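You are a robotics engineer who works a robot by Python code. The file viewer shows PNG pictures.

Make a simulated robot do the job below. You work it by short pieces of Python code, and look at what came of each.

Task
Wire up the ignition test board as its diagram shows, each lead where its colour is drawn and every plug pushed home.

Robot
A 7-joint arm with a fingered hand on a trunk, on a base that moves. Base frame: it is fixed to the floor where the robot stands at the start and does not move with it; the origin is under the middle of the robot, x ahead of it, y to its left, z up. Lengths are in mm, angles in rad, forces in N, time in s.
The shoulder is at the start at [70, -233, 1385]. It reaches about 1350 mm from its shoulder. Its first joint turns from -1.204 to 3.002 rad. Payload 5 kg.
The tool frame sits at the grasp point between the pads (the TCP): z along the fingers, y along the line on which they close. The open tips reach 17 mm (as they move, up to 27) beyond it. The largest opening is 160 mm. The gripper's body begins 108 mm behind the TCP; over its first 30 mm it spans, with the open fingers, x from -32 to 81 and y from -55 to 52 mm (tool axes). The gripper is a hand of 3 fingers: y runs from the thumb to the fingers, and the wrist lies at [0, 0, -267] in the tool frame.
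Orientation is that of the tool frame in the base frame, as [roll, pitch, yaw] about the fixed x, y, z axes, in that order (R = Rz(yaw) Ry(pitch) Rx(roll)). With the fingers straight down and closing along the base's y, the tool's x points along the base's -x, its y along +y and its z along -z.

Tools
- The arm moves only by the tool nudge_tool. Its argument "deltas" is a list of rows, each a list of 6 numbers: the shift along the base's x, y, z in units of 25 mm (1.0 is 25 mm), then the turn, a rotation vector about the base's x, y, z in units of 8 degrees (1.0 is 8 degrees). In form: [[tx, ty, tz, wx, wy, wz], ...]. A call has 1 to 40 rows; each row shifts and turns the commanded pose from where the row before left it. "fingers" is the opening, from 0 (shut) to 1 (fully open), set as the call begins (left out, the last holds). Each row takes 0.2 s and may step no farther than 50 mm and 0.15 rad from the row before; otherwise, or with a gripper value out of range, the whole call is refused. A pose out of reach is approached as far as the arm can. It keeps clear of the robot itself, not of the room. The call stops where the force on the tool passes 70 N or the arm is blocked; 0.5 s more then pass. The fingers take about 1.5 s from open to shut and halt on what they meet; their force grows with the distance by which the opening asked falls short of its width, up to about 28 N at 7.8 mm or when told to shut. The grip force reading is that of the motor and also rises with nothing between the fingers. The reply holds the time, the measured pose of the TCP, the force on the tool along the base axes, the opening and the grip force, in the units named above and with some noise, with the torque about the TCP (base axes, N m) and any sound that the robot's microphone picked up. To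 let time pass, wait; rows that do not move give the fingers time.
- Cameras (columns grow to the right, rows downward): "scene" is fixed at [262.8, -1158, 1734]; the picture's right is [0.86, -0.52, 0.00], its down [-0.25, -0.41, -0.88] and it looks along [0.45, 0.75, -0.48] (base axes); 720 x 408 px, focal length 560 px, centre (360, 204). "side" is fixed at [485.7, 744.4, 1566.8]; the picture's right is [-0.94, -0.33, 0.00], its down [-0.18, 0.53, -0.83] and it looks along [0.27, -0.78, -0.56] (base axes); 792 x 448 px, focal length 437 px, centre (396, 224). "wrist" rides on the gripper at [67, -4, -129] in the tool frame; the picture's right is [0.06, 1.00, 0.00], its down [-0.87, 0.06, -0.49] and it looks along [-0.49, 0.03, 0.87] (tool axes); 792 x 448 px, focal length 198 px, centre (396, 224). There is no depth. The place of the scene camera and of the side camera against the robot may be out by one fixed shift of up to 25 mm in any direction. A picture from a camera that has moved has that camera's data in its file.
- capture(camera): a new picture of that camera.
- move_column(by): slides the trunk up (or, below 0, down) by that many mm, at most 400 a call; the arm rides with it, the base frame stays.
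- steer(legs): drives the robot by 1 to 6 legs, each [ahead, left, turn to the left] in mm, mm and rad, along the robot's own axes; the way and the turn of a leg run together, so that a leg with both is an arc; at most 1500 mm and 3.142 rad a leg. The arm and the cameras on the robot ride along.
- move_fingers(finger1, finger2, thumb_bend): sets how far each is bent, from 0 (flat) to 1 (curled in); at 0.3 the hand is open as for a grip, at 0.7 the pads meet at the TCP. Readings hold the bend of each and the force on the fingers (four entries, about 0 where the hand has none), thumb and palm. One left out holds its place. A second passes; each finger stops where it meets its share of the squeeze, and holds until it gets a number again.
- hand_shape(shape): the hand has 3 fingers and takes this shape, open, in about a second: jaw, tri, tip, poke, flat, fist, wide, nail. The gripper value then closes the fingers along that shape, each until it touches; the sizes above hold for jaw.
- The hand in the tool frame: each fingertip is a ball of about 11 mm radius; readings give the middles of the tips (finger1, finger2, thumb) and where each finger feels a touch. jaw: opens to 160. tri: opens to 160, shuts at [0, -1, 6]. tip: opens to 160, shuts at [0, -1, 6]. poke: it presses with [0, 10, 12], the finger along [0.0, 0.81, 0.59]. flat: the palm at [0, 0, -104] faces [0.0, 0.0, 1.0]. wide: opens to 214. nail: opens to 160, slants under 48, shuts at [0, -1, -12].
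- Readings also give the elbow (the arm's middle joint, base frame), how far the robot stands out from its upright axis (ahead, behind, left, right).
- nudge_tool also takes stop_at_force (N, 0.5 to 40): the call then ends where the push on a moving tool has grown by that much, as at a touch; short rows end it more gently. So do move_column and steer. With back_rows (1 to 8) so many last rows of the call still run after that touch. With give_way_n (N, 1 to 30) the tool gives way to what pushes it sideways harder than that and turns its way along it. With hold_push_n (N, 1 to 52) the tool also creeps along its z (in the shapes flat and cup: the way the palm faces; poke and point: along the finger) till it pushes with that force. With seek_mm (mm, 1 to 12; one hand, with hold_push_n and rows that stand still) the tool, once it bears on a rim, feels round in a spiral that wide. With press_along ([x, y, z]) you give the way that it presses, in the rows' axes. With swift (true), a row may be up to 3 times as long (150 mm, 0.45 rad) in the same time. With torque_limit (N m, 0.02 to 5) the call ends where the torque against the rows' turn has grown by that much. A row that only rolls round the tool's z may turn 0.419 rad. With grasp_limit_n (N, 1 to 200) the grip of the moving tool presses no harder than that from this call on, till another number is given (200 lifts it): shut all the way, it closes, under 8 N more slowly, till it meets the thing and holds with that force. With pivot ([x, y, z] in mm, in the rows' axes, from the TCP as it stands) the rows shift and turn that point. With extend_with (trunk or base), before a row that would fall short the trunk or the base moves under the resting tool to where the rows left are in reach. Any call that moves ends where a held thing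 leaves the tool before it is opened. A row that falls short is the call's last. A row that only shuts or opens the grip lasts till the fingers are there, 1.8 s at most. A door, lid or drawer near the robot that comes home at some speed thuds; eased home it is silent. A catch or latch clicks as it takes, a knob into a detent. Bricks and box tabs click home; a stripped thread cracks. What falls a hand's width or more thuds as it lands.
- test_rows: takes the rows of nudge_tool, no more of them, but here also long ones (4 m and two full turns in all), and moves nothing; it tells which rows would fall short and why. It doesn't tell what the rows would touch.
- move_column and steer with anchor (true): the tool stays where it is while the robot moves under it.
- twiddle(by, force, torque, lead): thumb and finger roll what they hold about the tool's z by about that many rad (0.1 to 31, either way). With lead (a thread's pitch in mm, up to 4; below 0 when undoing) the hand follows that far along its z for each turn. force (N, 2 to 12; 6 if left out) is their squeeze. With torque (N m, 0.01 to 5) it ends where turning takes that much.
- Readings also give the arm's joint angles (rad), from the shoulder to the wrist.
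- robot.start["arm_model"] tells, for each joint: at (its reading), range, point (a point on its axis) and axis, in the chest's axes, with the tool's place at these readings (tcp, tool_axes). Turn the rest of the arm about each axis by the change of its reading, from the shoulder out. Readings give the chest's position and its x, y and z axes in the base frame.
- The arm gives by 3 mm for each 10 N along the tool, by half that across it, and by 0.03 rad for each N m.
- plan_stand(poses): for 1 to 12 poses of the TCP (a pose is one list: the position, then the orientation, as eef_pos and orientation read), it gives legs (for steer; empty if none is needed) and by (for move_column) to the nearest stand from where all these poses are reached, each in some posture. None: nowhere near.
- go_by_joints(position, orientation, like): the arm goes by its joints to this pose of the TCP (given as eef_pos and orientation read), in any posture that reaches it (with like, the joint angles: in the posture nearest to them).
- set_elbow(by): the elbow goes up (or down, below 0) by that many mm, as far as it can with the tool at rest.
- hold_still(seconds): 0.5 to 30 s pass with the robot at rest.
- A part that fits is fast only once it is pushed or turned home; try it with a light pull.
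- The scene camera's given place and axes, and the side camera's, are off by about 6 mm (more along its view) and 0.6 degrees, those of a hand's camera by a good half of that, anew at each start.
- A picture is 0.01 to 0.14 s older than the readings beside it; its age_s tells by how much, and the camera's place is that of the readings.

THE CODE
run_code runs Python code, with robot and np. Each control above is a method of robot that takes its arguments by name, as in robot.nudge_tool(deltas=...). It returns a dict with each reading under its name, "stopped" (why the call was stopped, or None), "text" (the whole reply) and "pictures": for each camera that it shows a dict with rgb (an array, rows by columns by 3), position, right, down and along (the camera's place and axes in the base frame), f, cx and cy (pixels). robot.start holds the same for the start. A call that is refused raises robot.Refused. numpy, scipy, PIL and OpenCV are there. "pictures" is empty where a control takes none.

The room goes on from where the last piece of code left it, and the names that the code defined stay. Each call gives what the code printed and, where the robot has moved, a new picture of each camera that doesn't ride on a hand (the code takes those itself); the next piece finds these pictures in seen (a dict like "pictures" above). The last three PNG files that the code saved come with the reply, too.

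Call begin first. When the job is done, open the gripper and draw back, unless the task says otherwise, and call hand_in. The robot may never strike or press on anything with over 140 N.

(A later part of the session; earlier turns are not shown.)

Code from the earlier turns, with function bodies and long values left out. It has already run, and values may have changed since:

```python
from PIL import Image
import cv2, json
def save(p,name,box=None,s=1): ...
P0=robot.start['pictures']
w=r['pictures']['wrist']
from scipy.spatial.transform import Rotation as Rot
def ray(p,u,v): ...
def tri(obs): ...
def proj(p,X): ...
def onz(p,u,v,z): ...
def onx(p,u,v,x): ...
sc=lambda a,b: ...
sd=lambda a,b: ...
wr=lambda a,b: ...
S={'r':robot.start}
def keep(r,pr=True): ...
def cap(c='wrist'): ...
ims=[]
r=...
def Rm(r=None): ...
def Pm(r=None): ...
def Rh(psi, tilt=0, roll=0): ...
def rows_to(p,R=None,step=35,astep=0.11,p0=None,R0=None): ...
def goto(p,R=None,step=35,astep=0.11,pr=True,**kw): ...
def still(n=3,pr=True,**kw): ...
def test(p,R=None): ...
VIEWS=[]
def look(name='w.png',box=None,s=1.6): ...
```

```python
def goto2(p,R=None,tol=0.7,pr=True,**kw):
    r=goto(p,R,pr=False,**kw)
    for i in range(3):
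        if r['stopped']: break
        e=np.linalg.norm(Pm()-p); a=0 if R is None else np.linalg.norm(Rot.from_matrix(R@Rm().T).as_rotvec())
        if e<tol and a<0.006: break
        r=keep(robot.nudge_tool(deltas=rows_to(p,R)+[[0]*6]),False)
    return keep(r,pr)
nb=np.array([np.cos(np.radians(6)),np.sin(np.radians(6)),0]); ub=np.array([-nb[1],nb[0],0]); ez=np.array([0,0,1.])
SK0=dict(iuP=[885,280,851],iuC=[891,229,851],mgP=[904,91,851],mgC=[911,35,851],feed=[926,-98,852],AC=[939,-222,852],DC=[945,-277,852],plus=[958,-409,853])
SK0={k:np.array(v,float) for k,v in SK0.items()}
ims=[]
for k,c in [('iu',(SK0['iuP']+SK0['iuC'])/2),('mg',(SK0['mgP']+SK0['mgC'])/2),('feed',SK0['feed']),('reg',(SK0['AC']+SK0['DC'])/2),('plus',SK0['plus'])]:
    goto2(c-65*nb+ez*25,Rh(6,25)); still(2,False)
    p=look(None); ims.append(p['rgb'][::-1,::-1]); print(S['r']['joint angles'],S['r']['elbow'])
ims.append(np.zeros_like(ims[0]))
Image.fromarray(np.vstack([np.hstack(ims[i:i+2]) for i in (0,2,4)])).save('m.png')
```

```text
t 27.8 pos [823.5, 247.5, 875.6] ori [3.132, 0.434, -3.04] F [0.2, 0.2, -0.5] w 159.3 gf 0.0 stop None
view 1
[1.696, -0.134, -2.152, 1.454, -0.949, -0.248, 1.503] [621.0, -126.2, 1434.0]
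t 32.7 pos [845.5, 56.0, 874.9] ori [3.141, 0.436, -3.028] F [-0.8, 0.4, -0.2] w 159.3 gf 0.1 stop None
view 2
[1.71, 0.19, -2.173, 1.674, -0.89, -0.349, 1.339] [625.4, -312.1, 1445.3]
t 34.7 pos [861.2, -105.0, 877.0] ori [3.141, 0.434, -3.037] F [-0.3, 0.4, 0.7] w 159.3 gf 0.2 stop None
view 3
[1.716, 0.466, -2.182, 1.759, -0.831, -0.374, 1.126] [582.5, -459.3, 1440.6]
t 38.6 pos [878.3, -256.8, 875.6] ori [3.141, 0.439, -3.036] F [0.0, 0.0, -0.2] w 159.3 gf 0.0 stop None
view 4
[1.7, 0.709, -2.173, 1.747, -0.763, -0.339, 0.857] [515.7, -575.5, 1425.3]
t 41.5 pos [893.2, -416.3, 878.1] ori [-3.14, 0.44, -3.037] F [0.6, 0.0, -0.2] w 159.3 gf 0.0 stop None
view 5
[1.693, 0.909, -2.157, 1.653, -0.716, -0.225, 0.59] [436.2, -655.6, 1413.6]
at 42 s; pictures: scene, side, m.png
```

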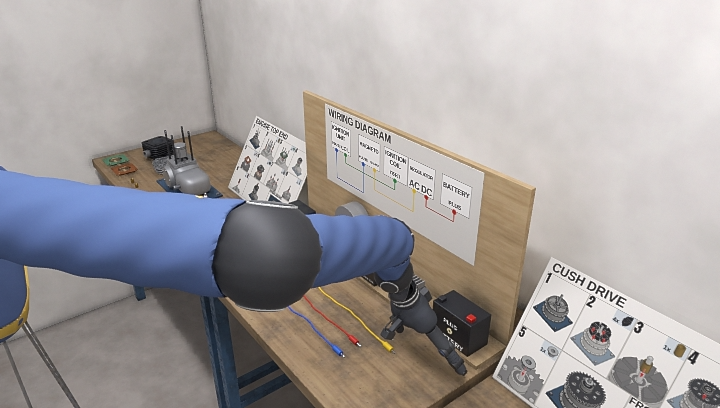

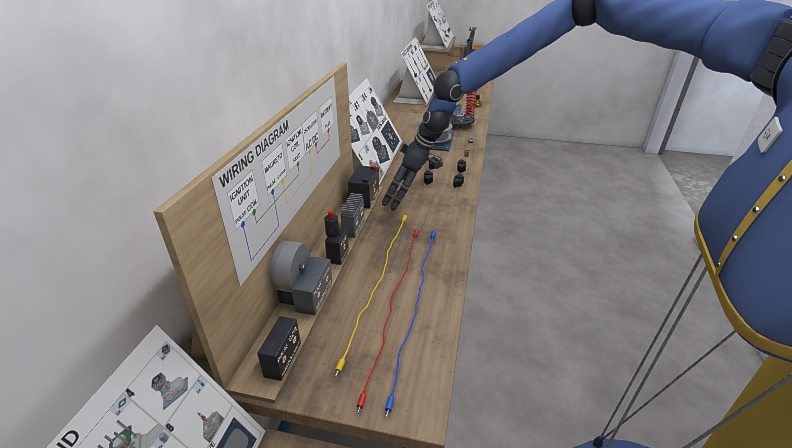

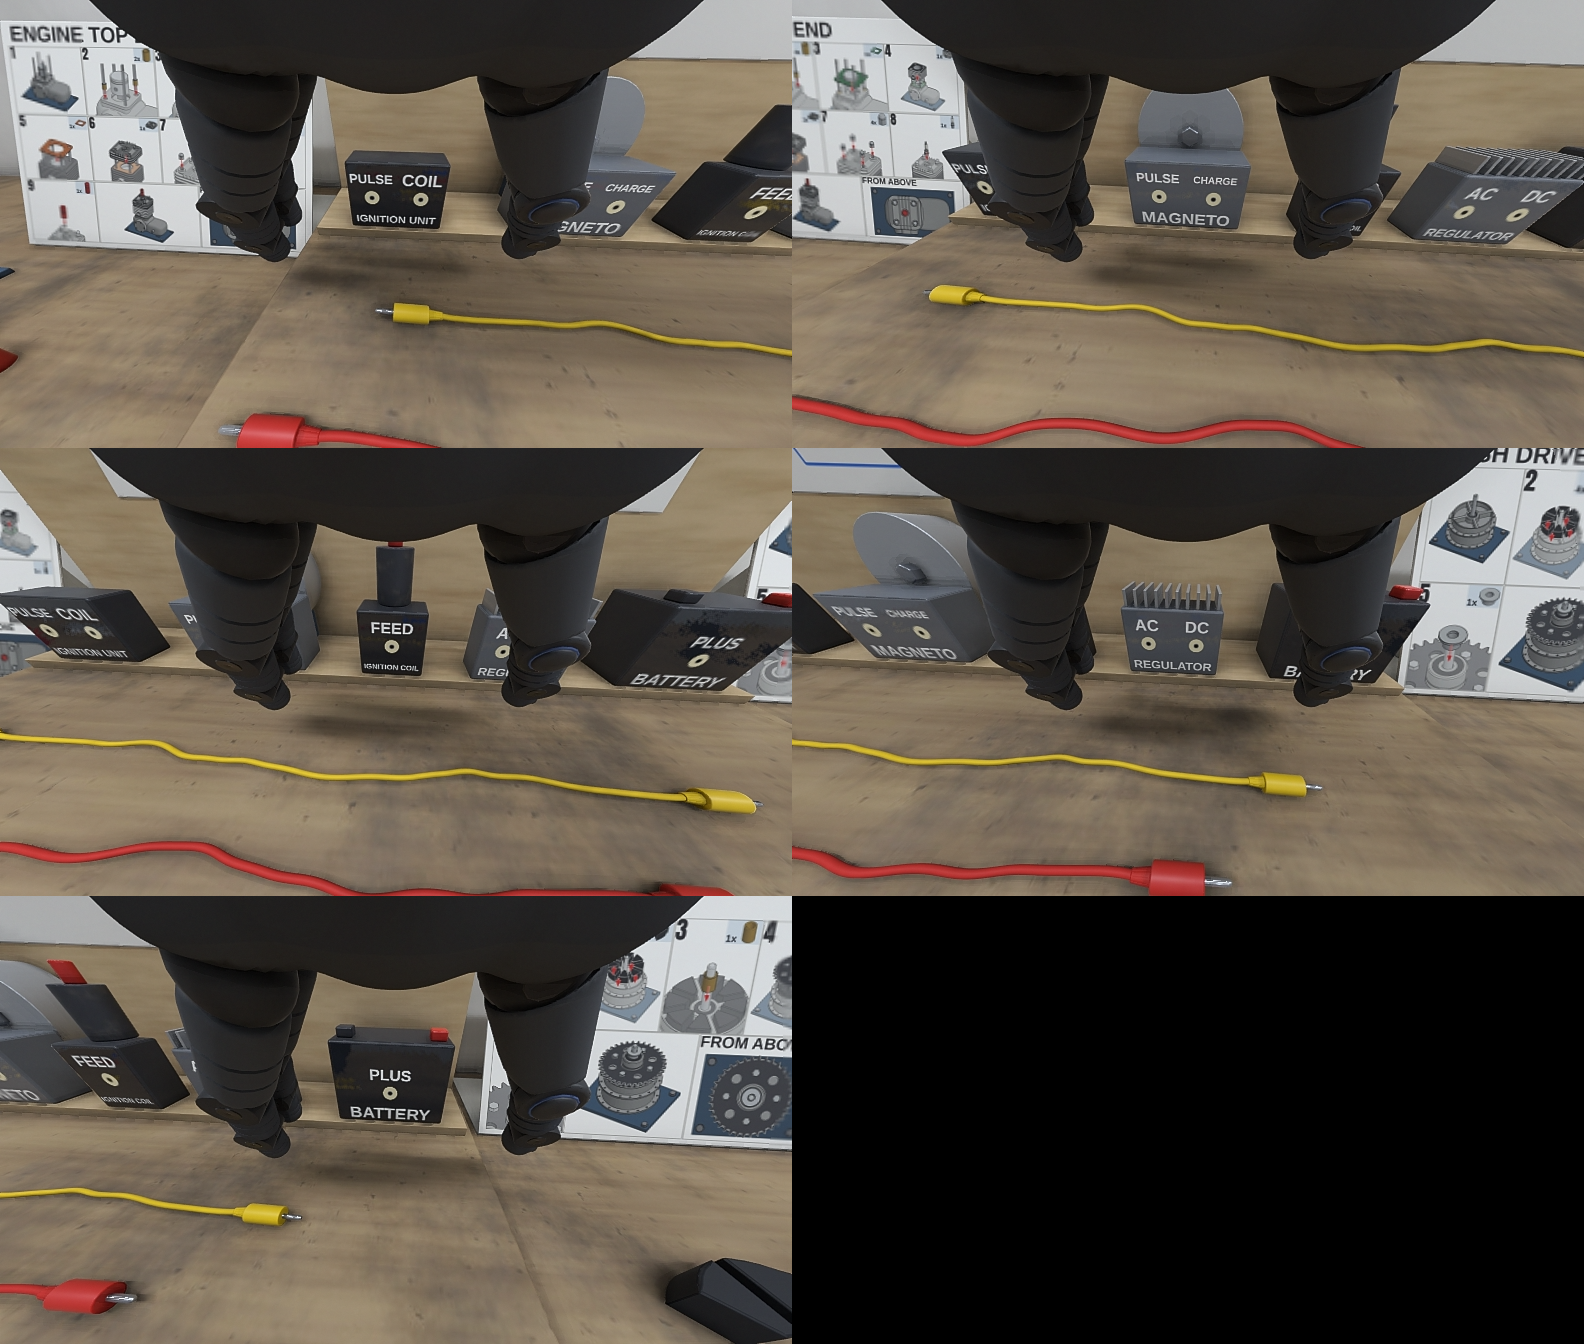

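```python
ims=[]
cR=(SK0['AC']+SK0['DC'])/2; cM=(SK0['mgP']+SK0['mgC'])/2; cI=(SK0['iuP']+SK0['iuC'])/2
for p_,R_ in [(SK0['plus']-100*nb+ez*30+ub*60,Rh(-30,25)),(cR-75*nb+ez*15,Rh(6,0)),(cR-110*nb+ez*40-ub*60,Rh(45,30)),(SK0['feed']-160*nb+ez*80,Rh(6,45)),
              (cM-110*nb+ez*30+ub*70,Rh(-35,20)),(cM-75*nb+ez*15,Rh(6,0)),(cI-110*nb+ez*40-ub*80,Rh(45,30)),(cI-70*nb+ez*15,Rh(6,0))]:
    r=goto2(p_,R_)
    if r['stopped']: print(r['text']);break
    still(2,False)
    p=look(None); ims.append(p['rgb'][::-1,::-1])
Image.fromarray(np.vstack([np.hstack(ims[i:i+2]) for i in (0,2,4,6)])).save('m.png')
```

```text
t 45.4 pos [852.0, -359.5, 884.1] ori [-3.139, 0.438, 2.622] F [-0.5, -1.2, -0.1] w 159.3 gf 0.2 stop None
view 6
t 49.6 pos [866.8, -255.9, 866.9] ori [-3.141, -0.01, -3.038] F [0.6, 0.5, -0.5] w 159.3 gf 0.1 stop None
view 7
t 53.6 pos [840.6, -321.2, 893.7] ori [3.14, 0.52, -2.359] F [-0.6, -0.6, 0.9] w 159.3 gf 0.0 stop None
view 8
t 57.8 pos [765.2, -114.4, 932.3] ori [-3.136, 0.787, -3.036] F [-0.2, 0.0, -0.2] w 159.3 gf 0.1 stop None
view 9
t 62.9 pos [790.9, 119.8, 879.9] ori [-3.139, 0.348, 2.538] F [0.4, 0.6, 0.3] w 159.3 gf 0.2 stop None
view 10
t 67.4 pos [831.9, 56.0, 865.9] ori [-3.141, -0.003, -3.041] F [0.1, 0.1, -0.2] w 159.3 gf 0.0 stop None
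view 11
t 71.7 pos [786.9, 163.3, 890.7] ori [3.142, 0.528, -2.35] F [-0.4, -0.2, 0.0] w 159.3 gf 0.1 stop None
view 12
t 76.9 pos [815.5, 246.5, 865.6] ori [-3.14, -0.001, -3.037] F [0.2, -1.1, -0.3] w 159.3 gf 0.0 stop None
view 13
at 77 s; pictures: scene, side, m.png
```

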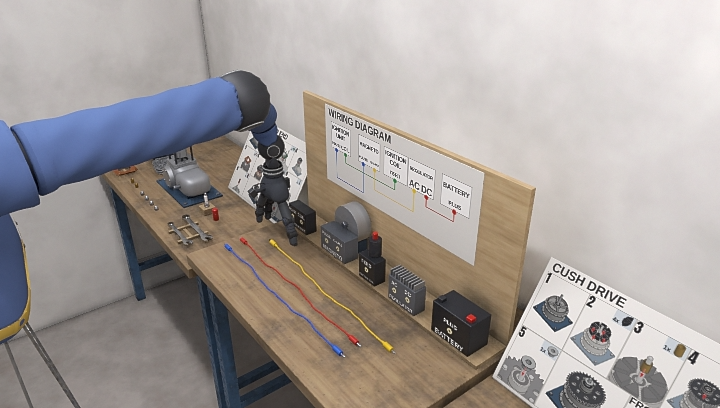

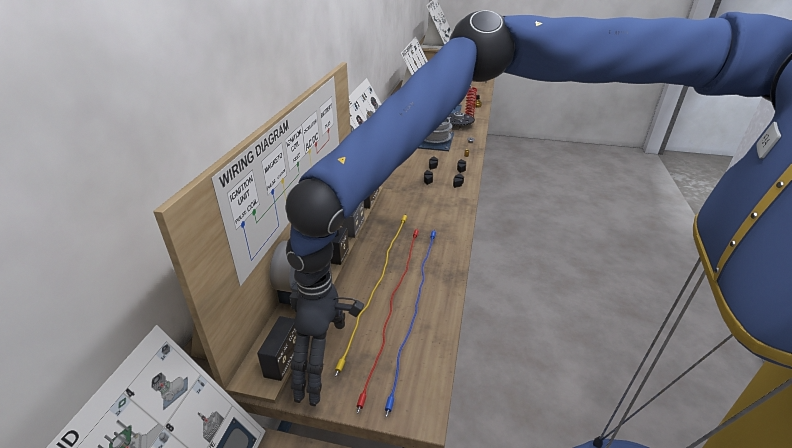

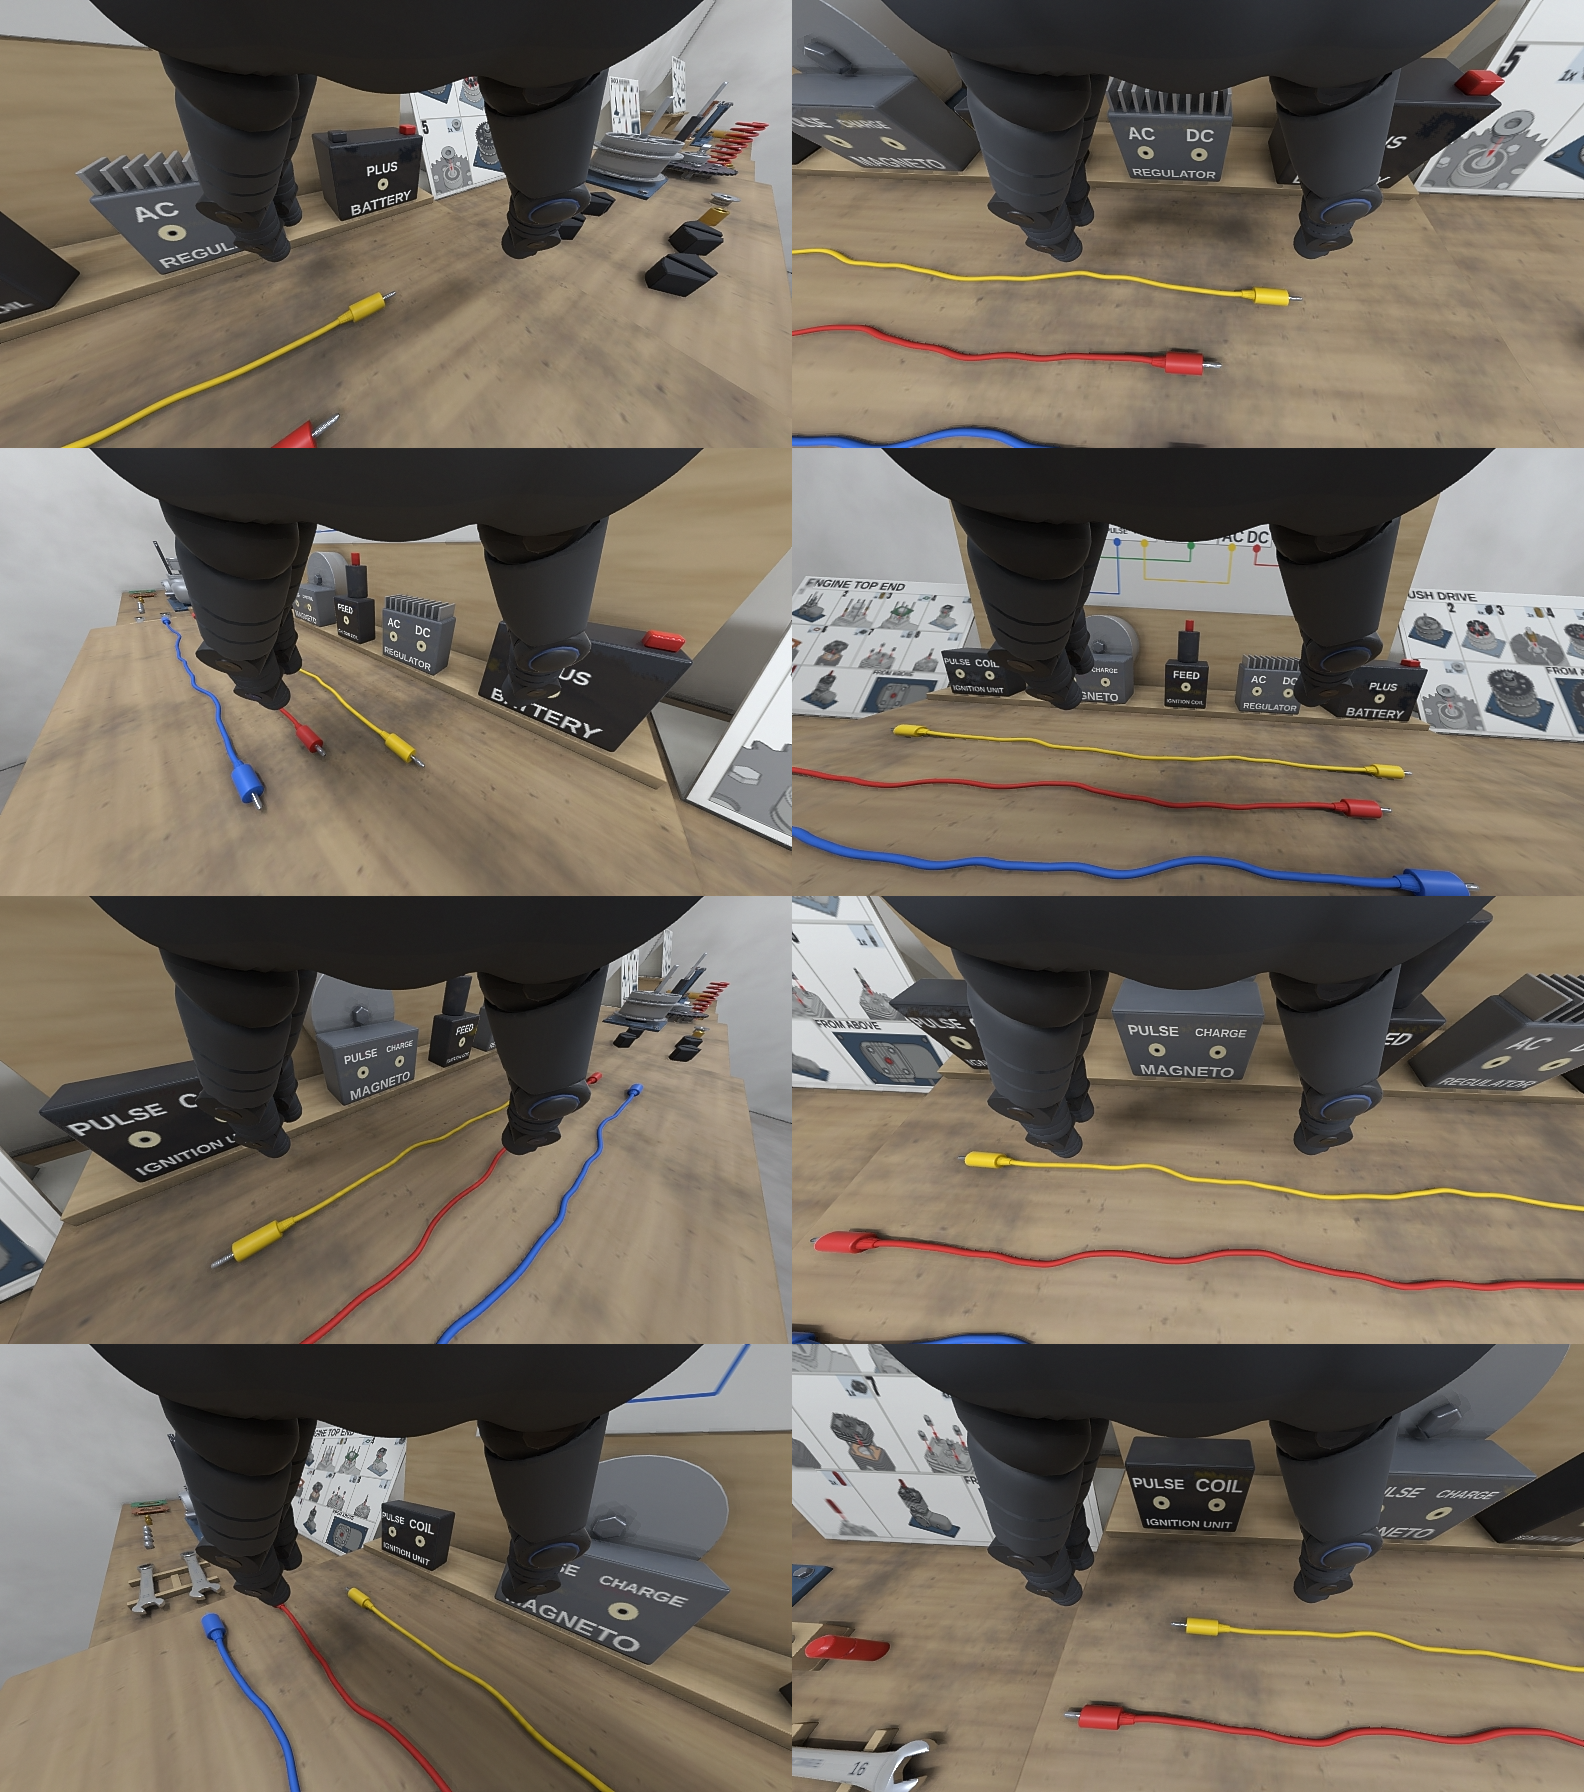

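```python
from scipy import ndimage as ndi
from scipy.optimize import least_squares
raw={1:dict(iuP=(371,198),iuC=(421,199),mgC=(615,207),feed=(755,213)),
2:dict(iuP=(984,187),mgP=(1157,196),mgC=(1212,198),AC=(1463,212),DC=(1517,215)),
3:dict(iuP=(48,630),iuC=(92,633),feed=(391,646),plus=(698,661)),
4:dict(mgP=(871,630),mgC=(921,633),AC=(1148,644),DC=(1196,646)),
5:dict(feed=(109,1079),plus=(390,1093)),
6:dict(AC=(172,232),plus=(382,184)),7:dict(AC=(1145,152),DC=(1198,154)),8:dict(AC=(393,636),DC=(421,646),feed=(346,620)),
9:dict(iuP=(958,675),iuC=(984,677),mgC=(1106,683),feed=(1185,686),AC=(1257,691),DC=(1287,693),plus=(1379,698)),
10:dict(iuP=(144,1139),mgP=(362,1072),mgC=(398,1062),feed=(461,1042)),
11:dict(mgP=(1156,1050),mgC=(1217,1052),AC=(1506,1064),DC=(1565,1067)),
12:dict(iuP=(392,1531),iuC=(420,1541),mgC=(622,1611)),13:dict(iuP=(1161,1502),iuC=(1216,1505),mgC=(1438,1513))}
def sock_c(p,u,v,R=22):
    u=int(round(u));v=int(round(v));x0=max(0,u-R);y0=max(0,v-R)
    c=p['rgb'][y0:v+R+1,x0:u+R+1].astype(np.float32)
    s=4; c=cv2.resize(c,None,fx=s,fy=s,interpolation=cv2.INTER_CUBIC)
    g=c[...,0]; cy,cx=int((v-y0+.5)*s),int((u-x0+.5)*s)
    hi=np.percentile(g[max(0,cy-24):cy+24,max(0,cx-24):cx+24],85); 
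    m=ndi.binary_fill_holes(g>hi*0.68); L,n=ndi.label(m); l=L[cy,cx]
    if l==0: return None
    yy,xx=np.nonzero(L==l)
    return x0+(xx.mean()+.5)/s, y0+(yy.mean()+.5)/s, len(xx)/s/s   # continuous coords, pixel i spans i..i+1
OBS=[]
for i,d in raw.items():
    for k,(x,y) in d.items():
        u=791-x%792;v=447-y%448;c=sock_c(VIEWS[i],u,v)
        if c is None: print('miss',i,k);continue
        if np.hypot(c[0]-u-.5,c[1]-v-.5)>2: print('far',i,k,c,u,v);continue
        OBS.append((i,k,c[0],c[1]))
names=list(SK0)
def corr(p,x):
    C=np.column_stack([p['right'],p['down'],p['along']])
    C2=C@Rot.from_rotvec(x[3:6]).as_matrix()
    q=dict(p); q['position']=np.array(p['position'])+C@x[:3]; q['right'],q['down'],q['along']=C2.T; q['f']=p['f']*(1+x[6]); return q
def res(x):
    out=[]
    Q={i:corr(VIEWS[i],x) for i in raw}
    for i,k,u,v in OBS:
        X=x[7+3*names.index(k):][:3]; out+=list(proj(Q[i],X)-[u,v])
    return np.r_[out,x[:3]/4*0.5,x[3:6]/0.01*0.5,x[6]/0.003*0.5]
x0=np.r_[np.zeros(7),np.concatenate([SK0[k] for k in names])]
s=least_squares(res,x0,x_scale='jac',loss='soft_l1')
CAL=s.x[:7]; print(CAL[:3],np.degrees(CAL[3:6]),CAL[6]); rr=res(s.x)[:-7].reshape(-1,2); print('rms',np.sqrt((rr**2).mean()))
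SK={k:s.x[7+3*j:10+3*j] for j,k in enumerate(names)}
for k in SK: print(k,SK[k])
for o,e in zip(OBS,rr): print(o[:2],e,end='; ')
A=np.array([SK[k] for k in names]); c=np.polyfit(A[:,1],A[:,0],1); print('\nangle',np.degrees(np.arctan(-c[0])),A[:,0]-np.polyval(c,A[:,1]))
```

```text
far 9 iuP (np.float64(623.8081896551724), np.float64(222.4722521551724), 58.0) 625 220
miss 9 iuC
miss 11 AC
miss 11 DC
[ 0.16 -0.03 -1.52] [-0.24  0.18 -0.2 ] -0.0017159911699936904
rms 0.48874454648224125
iuP [884.87 284.23 868.85]
iuC [890.4  233.99 868.59]
mgP [905.34  97.57 869.31]
mgC [911.91  42.21 869.17]
feed [927.44 -89.2  869.13]
AC [ 940.5  -202.9   869.04]
DC [ 946.46 -252.61  869.39]
plus [ 964.07 -396.9   868.92]
(1, 'iuP') [0.58 1.35]; (1, 'iuC') [0.38 0.93]; (1, 'mgC') [0.23 0.91]; (1, 'feed') [0.12 0.8 ]; (2, 'iuP') [-0.19 -0.17]; (2, 'mgP') [-0.18 -0.45]; (2, 'mgC') [ 0.04 -0.53]; (2, 'AC') [ 0.19 -0.76]; (2, 'DC') [ 0.13 -0.4 ]; (3, 'iuP') [ 0.23 -1.  ]; (3, 'iuC') [ 0.03 -1.35]; (3, 'feed') [-0.01 -0.87]; (3, 'plus') [ 0.12 -0.27]; (4, 'mgP') [-0.08  0.51]; (4, 'mgC') [-0.16  0.43]; (4, 'AC') [-0.59  0.3 ]; (4, 'DC') [-0.65  0.66]; (5, 'feed') [ 0.25 -0.03]; (5, 'plus') [ 0.14 -0.05]; (6, 'AC') [0.25 1.03]; (6, 'plus') [-0.02  1.07]; (7, 'AC') [ 0.3  -0.85]; (7, 'DC') [ 0.54 -0.45]; (8, 'AC') [-0.15  0.5 ]; (8, 'DC') [-0.21  0.8 ]; (8, 'feed') [-0.41  0.54]; (9, 'mgC') [ 0.08 -0.27]; (9, 'feed') [-0.37 -0.35]; (9, 'AC') [-0.13 -0.44]; (9, 'DC') [-0.17 -0.25]; (9, 'plus') [-0.16 -0.36]; (10, 'iuP') [-0.36 -0.4 ]; (10, 'mgP') [-0.41 -0.32]; (10, 'mgC') [-0.15 -0.33]; (10, 'feed') [-0.14 -0.16]; (11, 'mgP') [0.44 0.29]; (11, 'mgC') [0.95 0.29]; (12, 'iuP') [0.07 0.4 ]; (12, 'iuC') [0.07 0.02]; (12, 'mgC') [-0.11 -0.55]; (13, 'iuP') [-0.2   0.54]; (13, 'iuC') [-0.4   0.06]; (13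, 'mgC') [-0.37 -0.11]; 
angle 6.6235703160396096 [ 0.61  0.32 -0.58 -0.45 -0.18 -0.32 -0.13  0.72]
at 77 s; pictures: none, as the robot has not moved
```

```python
ang=6.62
nb=np.array([np.cos(np.radians(ang)),np.sin(np.radians(ang)),0]); ub=np.array([-nb[1],nb[0],0])
def C(i): return corr(VIEWS[i],CAL)
def zoom(p,u,v,hw=50,hh=30,s=8,grid=True):
    u=int(u);v=int(v)
    im=Image.fromarray(p['rgb']).crop((u-hw,v-hh,u+hw,v+hh)).resize((2*hw*s,2*hh*s),Image.BICUBIC)
    a=np.array(im)
    if grid:
        for x in range(u-hw,u+hw):
            if x%10==0: cv2.line(a,((x-u+hw)*s,0),((x-u+hw)*s,10),(255,255,255),1); cv2.putText(a,str(x),((x-u+hw)*s-12,24),0,0.42,(255,255,255),1)
        for y in range(v-hh,v+hh):
            if y%10==0: cv2.line(a,(0,(y-v+hh)*s),(10,(y-v+hh)*s),(255,255,255),1); cv2.putText(a,str(y),(12,(y-v+hh)*s+4),0,0.42,(255,255,255),1)
    return a
fl=lambda x,y:(791-x%792,447-y%448)
Z=[zoom(VIEWS[i],*fl(x,y)) for i,x,y in [(1,408,314),(13,1200,1627),(10,252,1243),(4,1283,784),(7,1188,364),(4,1183,870)]]
Image.fromarray(np.vstack([np.hstack(Z[i:i+2]) for i in (0,2,4)])).save('m.png')
```

```text
at 77 s; pictures: m.png
```

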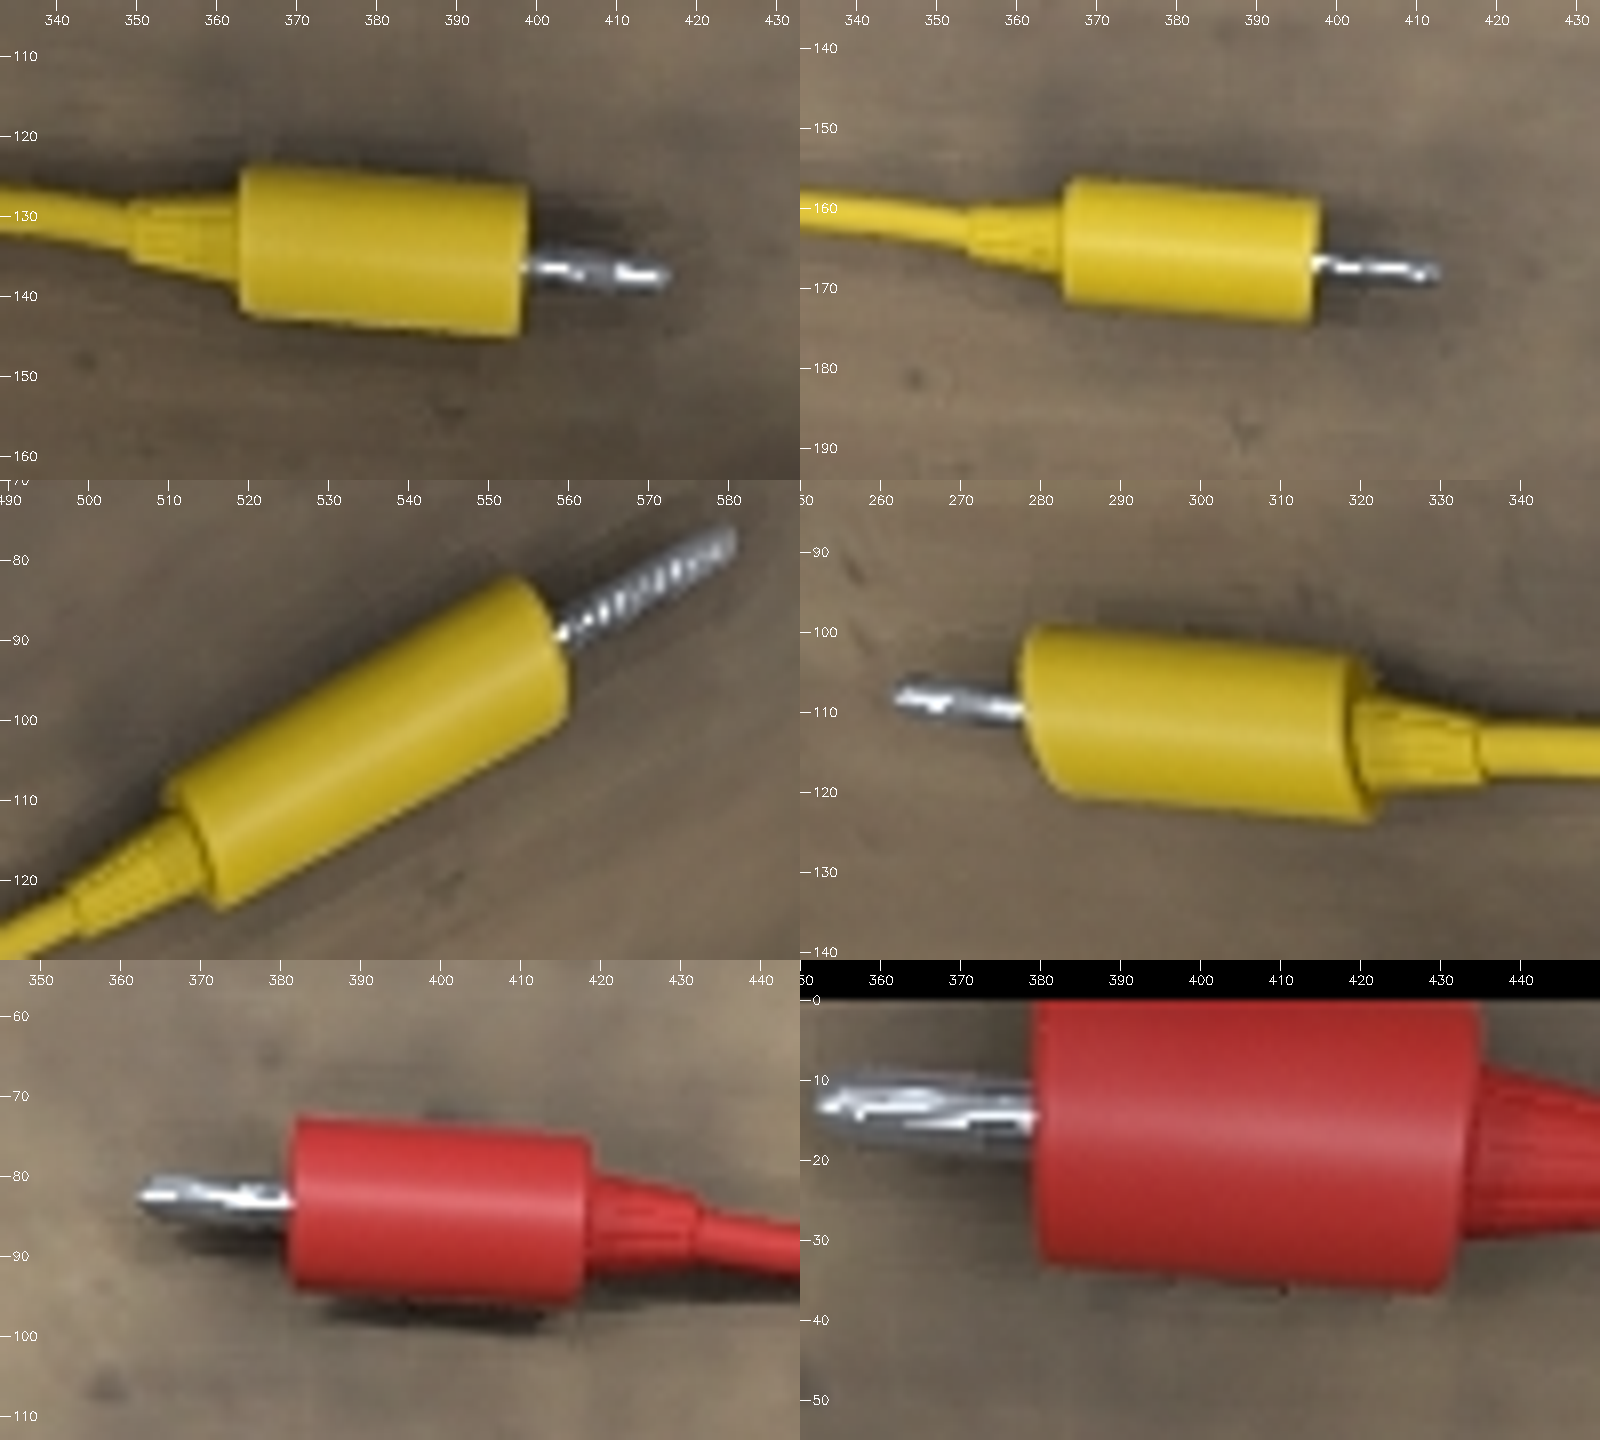

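```python
tip,e=tri([(C(1),416.6,137.6),(C(13),413,168.2),(C(10),581,77.3)]);print('tip',tip,e)
boot,e=tri([(C(1),349.3,132),(C(13),353.8,163),(C(10),498.8,124)]);print('boot',boot,e)
z=(tip[2]+boot[2])/2
for i,pts in [(1,[(416.6,137.6),(398.3,135.8),(363.3,133),(349.3,132),(381,124.8),(380,144)]),(13,[(413,168.2),(397.4,166.8),(366.3,164),(353.8,163),(382,157.6),(381,173.4)]),(7,[(362,82.2),(381.3,83.4),(418.5,86),(432.6,87.3),(400,73.8),(399,95.4)])]:
    X=np.array([onz(C(i),*q,z) for q in pts]);print(X); print(np.linalg.norm(np.diff(X[:4],axis=0),axis=1))
    o,d1=ray(C(i),*pts[4]);o,d2=ray(C(i),*pts[5]);print('dia',np.linalg.norm(d1-d2)*np.linalg.norm((X[1]+X[2])/2-o))
print(tri([(C(7),362,82.2),(C(4),352,13)]))
```

```text
tip [788.34 257.45 826.15] [0.9, 0.3, 0.8]
boot [792.23 207.78 826.96] [0.8, 0.3, 0.6]
[[787.19 256.94 826.55]
 [788.19 243.25 826.55]
 [790.57 217.55 826.55]
 [791.61 207.4  826.55]
 [782.22 229.74 826.55]
 [797.26 230.55 826.55]]
[13.72 25.81 10.21]
dia 12.957852146240862
[[788.26 257.69 826.55]
 [789.39 244.42 826.55]
 [791.6  218.24 826.55]
 [792.58 207.83 826.55]
 [784.17 230.53 826.55]
 [797.34 231.49 826.55]]
[13.32 26.27 10.46]
dia 12.831786966099001
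[[ 785.71 -294.73  826.55]
 [ 784.07 -281.08  826.55]
 [ 781.04 -254.54  826.55]
 [ 780.07 -244.36  826.55]
 [ 776.37 -268.91  826.55]
 [ 789.01 -267.34  826.55]]
[13.75 26.71 10.23]
dia 12.666320603068897
(array([ 785.64, -294.01,  825.53]), [0.9, 0.9])
at 77 s; pictures: none, as the robot has not moved
```

```python
goto([700,240,1000],Rh(6))
goto([560,400,1250],Rh(6))
test([545,570,1420],Rh(15))
keep(robot.hand_shape(shape='nail'))
goto([545,560,1410],Rh(15),fingers=0.2)
still(4)
print(S['r']['text'])
p=cap('side'); u,v=proj(p,Pm()); 
Image.fromarray(zoom(p,u,v,120,100,5)).save('m.png')
p=look(None); Image.fromarray(zoom(p,396,200,100,70,7)).save('w.png')
```

```text
t 79.1 pos [701.6, 239.4, 1000.6] ori [-3.139, 0.001, -3.032] F [1.0, -0.7, -0.6] w 159.3 gf 0.1 stop None
t 82.3 pos [558.5, 400.6, 1250.2] ori [-3.137, 0.001, -3.032] F [-0.4, -0.1, -0.3] w 159.3 gf 0.0 stop None
would fall short: row 1, 2 (row 1: the arm would meet the robot's body; short by 59.0 mm and 0.035 rad; no clear posture reaches the last pose from here; it does with the base 0.0 mm ahead and 200.0 to the left; it does with the tool turned by [0.506, 0.14, 0.0] rad about the base axes; with extend_with the robot looks for a place from which the rows are in reach)
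fingertips at the last pose, as now bent (base frame): [[508.0, 654.0, 1413.0], [537.0, 662.0, 1413.0], [569.0, 482.0, 1414.0]]
t 83.2 pos [558.6, 400.7, 1250.0] ori [-3.137, 0.001, -3.032] F [0.3, -0.7, 0.3] w 159.3 gf 0.0 stop None
t 85.0 pos [555.0, 447.5, 1296.0] ori [3.138, -0.005, -2.998] F [0.6, 0.4, 0.5] w 105.7 gf 0.1 stop None
t 87.0 pos [553.8, 444.9, 1295.4] ori [3.138, -0.003, -2.998] F [-0.8, -0.5, 0.2] w 33.0 gf 0.0 stop None
time_s: 87.0
eef_pos: [553.8, 444.9, 1295.4]
orientation: [3.138, -0.003, -2.998]
ft_force: [-0.8, -0.5, 0.2]
mean force: [-0.12, 0.05, 0.01]
wrist_torque: [-0.03, -0.02, -0.02]
width: 33.0
grasp_force: 0.0
shape: nail
bend: [0.67, 0.67, 0.52]
finger forces: [0.1, 0.0, 0.0, 0.1, 0.0, 0.1]
fingertips: [[15.0, 26.6, -12.3], [-15.0, 26.5, -12.3], [0.1, -28.2, -13.2]]
joint angles: [2.15, -0.384, -1.611, 1.293, -1.459, 0.586, 1.557]
elbow: [499.6, 12.9, 1662.1]
joints allow a turn about the tool's z of: [1.396, 0.0]
trunk travel left (down, up): [-775.0, 165.0]
robot x, y, heading: [-3.4, 1.5, 0.005]
stands out: [612.0, 280.0, 537.0, 322.0]
chest position: [6.3, 1.2, 1384.2]
chest axes: [[1.0, 0.0, -0.004], [0.0, 1.0, -0.0007], [0.004, 0.0007, 1.0]]
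view 14
at 87 s; pictures: scene, side, m.png, w.png
```

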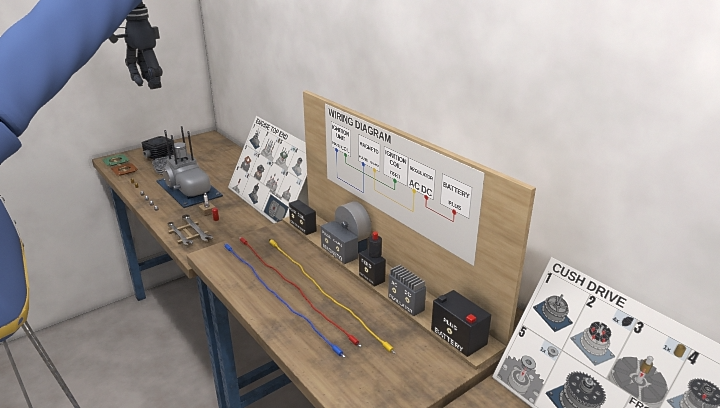

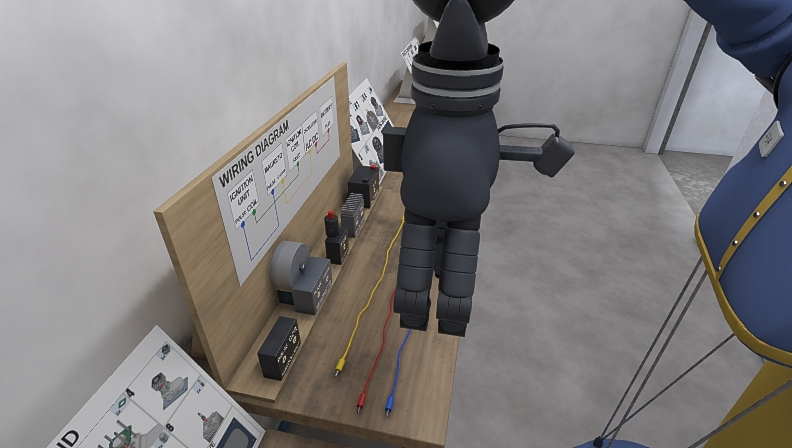

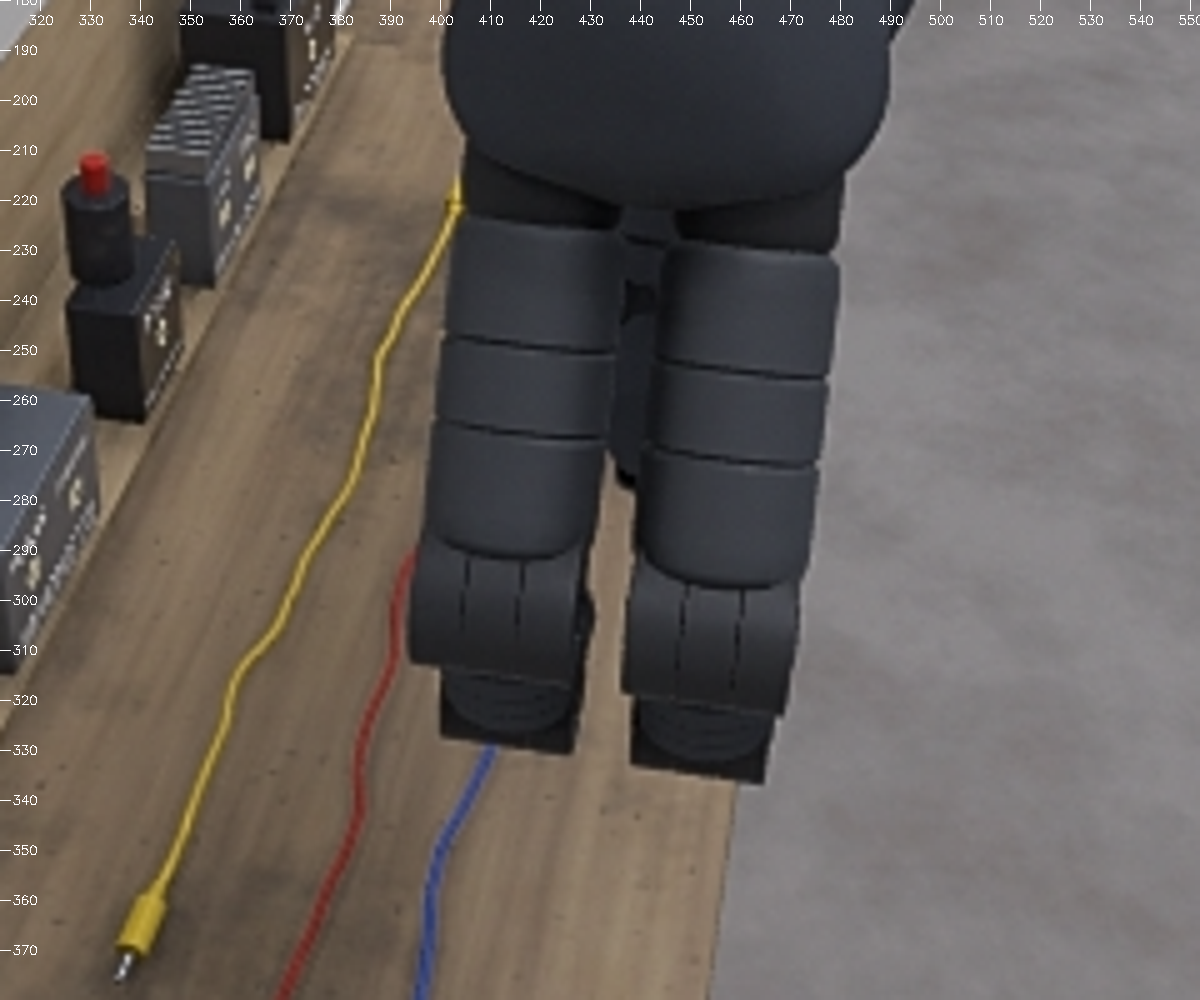

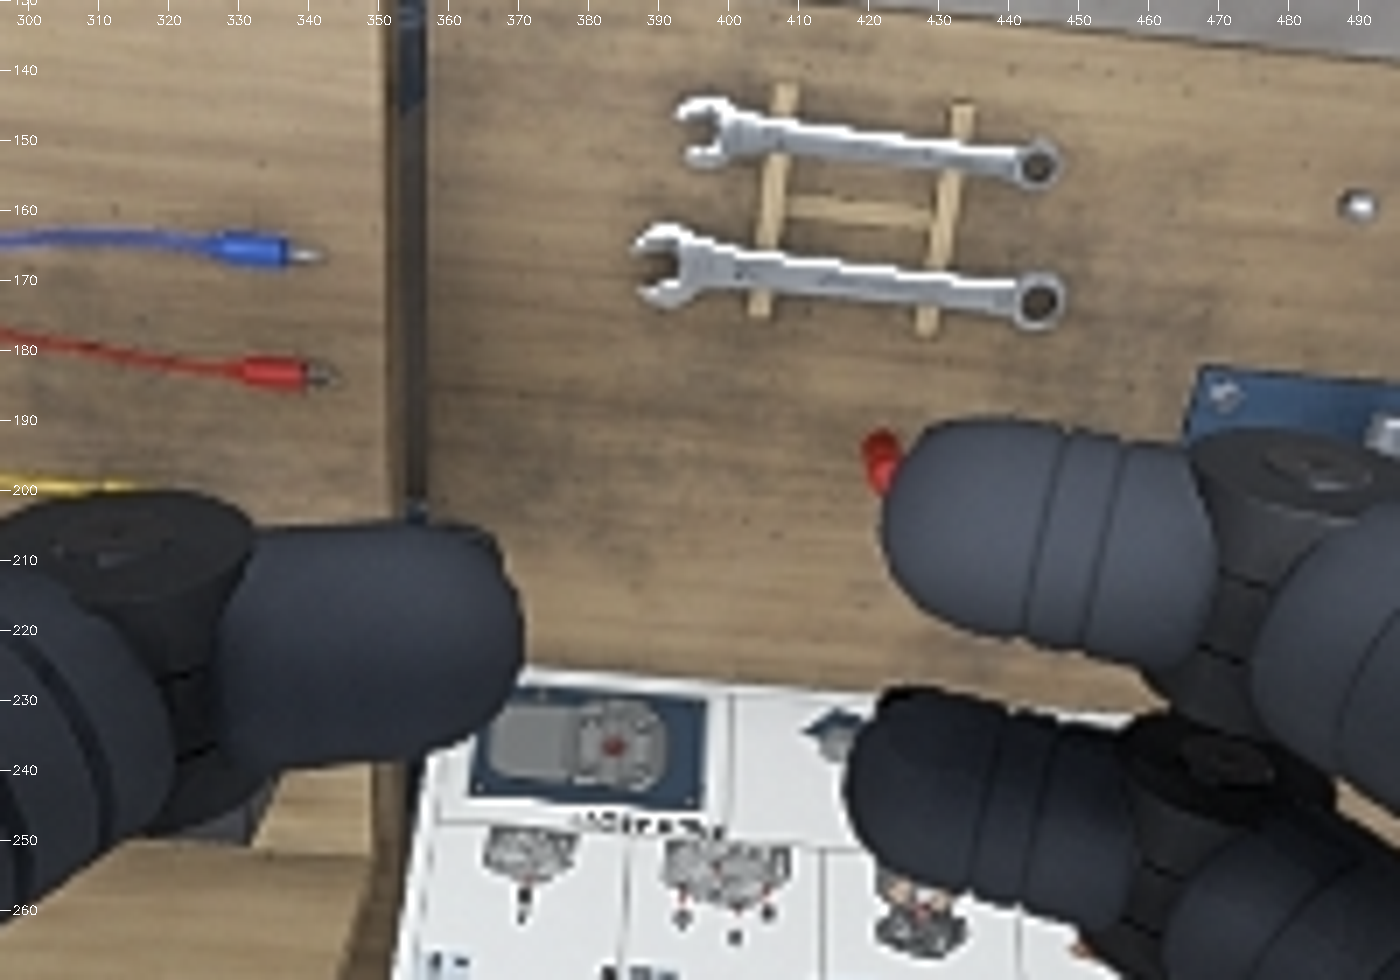

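```python
goto([560,330,1260],Rh(15))
for R_ in [Rh(100,60),Rh(100,90),Rh(60,90),Rh(15,0,70)]:
    test([560,520,1400],R_)
```

```text
t 88.9 pos [561.0, 332.5, 1261.2] ori [-3.14, 0.001, -2.878] F [0.2, -0.9, -0.4] w 33.0 gf 0.1 stop None
every row is in reach
fingertips at the last pose, as now bent (base frame): [[536.0, 497.0, 1391.0], [534.0, 512.0, 1417.0], [589.0, 513.0, 1405.0]]
every row is in reach
fingertips at the last pose, as now bent (base frame): [[536.0, 504.0, 1383.0], [536.0, 504.0, 1413.0], [590.0, 512.0, 1398.0]]
every row is in reach
fingertips at the last pose, as now bent (base frame): [[531.0, 523.0, 1383.0], [531.0, 523.0, 1413.0], [578.0, 494.0, 1398.0]]
every row is in reach
fingertips at the last pose, as now bent (base frame): [[546.0, 514.0, 1428.0], [575.0, 522.0, 1428.0], [566.0, 499.0, 1377.0]]
at 89 s; pictures: scene, side
```

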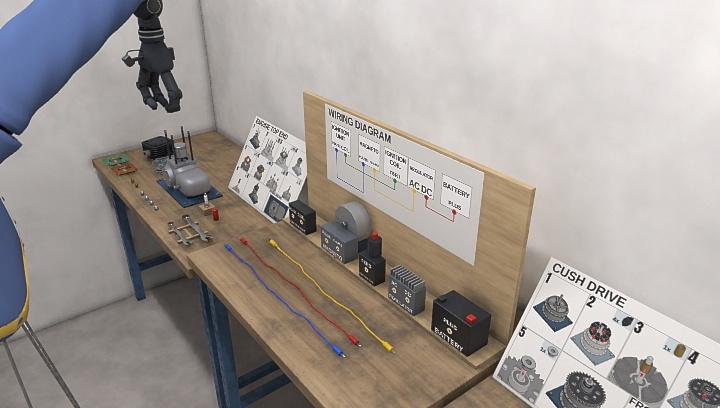

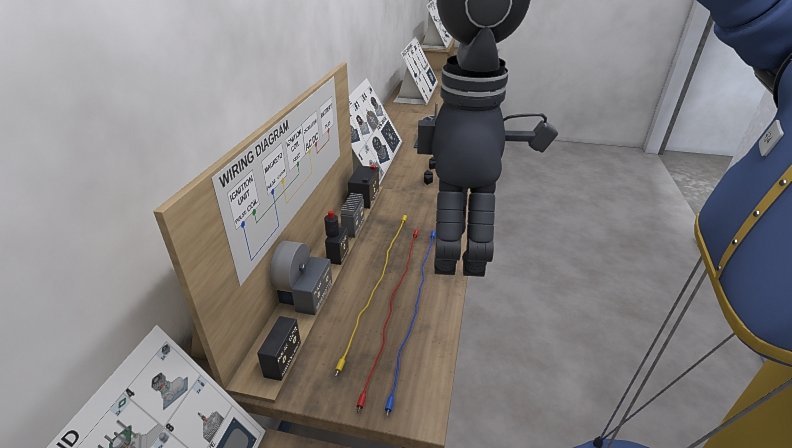

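```python
ims=[]
goto([545,580,1450],Rh(108,90)); still(3)
p=cap('side'); u,v=proj(p,Pm()); ims.append(zoom(p,u,v,130,90,3))
goto([545,590,1450],Rh(108,122)); still(3)
p=cap('side'); u,v=proj(p,Pm()); ims.append(zoom(p,u,v,130,90,3))
goto([545,590,1450],Rh(108,40)); still(3)
p=cap('side'); u,v=proj(p,Pm()); ims.append(zoom(p,u,v,130,90,3))
keep(robot.hand_shape(shape='tip')); still(4,fingers=0.12)
p=cap('side'); u,v=proj(p,Pm()); ims.append(zoom(p,u,v,130,90,3))
goto([545,590,1450],Rh(108,90)); still(3)
p=cap('side'); u,v=proj(p,Pm()); ims.append(zoom(p,u,v,130,90,3))
goto([545,590,1450],Rh(108,122)); still(3)
p=cap('side'); u,v=proj(p,Pm()); ims.append(zoom(p,u,v,130,90,3))
M=np.vstack([np.hstack(ims[i:i+2]) for i in (0,2,4)])
Image.fromarray((255*(M/255.)**0.6).astype(np.uint8)).save('m.png')
```

```text
t 94.0 pos [545.6, 581.3, 1447.2] ori [-0.833, 1.567, 1.043] F [-0.5, -0.3, -1.2] w 33.0 gf 0.0 stop None
t 94.9 pos [545.1, 581.2, 1447.5] ori [-0.464, 1.567, 1.423] F [0.9, 0.6, -0.8] w 33.0 gf 0.0 stop None
t 97.0 pos [544.7, 590.4, 1449.4] ori [0.004, 1.017, 1.889] F [-1.3, 0.6, -0.2] w 33.0 gf 0.1 stop None
t 97.7 pos [544.8, 590.2, 1449.3] ori [0.003, 1.019, 1.888] F [-0.3, 1.1, -0.7] w 33.0 gf 0.1 stop None
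t 101.5 pos [543.7, 588.5, 1451.8] ori [-3.136, 0.701, -1.253] F [0.0, -0.3, -0.3] w 33.0 gf 0.0 stop None
t 102.8 pos [544.8, 589.1, 1451.7] ori [-3.136, 0.701, -1.253] F [-0.8, -1.0, 0.9] w 33.0 gf 0.1 stop None
t 103.7 pos [544.6, 589.2, 1451.6] ori [-3.136, 0.701, -1.253] F [0.7, 0.0, -0.3] w 158.0 gf 0.0 stop None
t 107.3 pos [544.7, 589.2, 1451.7] ori [-3.136, 0.701, -1.253] F [-0.7, 0.8, -0.8] w 18.1 gf 0.1 stop None
t 110.1 pos [545.3, 590.5, 1448.9] ori [1.818, 1.568, -2.581] F [-0.9, -0.1, 0.5] w 18.2 gf 0.1 stop None
t 110.8 pos [545.3, 590.5, 1448.9] ori [1.843, 1.566, -2.553] F [-0.5, -0.1, 0.9] w 18.2 gf 0.0 stop None
t 112.6 pos [545.3, 590.2, 1451.4] ori [-0.007, 1.013, 1.88] F [-0.4, 0.7, 0.7] w 18.2 gf 0.0 stop None
t 113.9 pos [545.6, 590.7, 1451.8] ori [-0.007, 1.013, 1.88] F [-0.7, -0.3, 0.1] w 18.2 gf 0.1 stop None
at 114 s; pictures: scene, side, m.png
```

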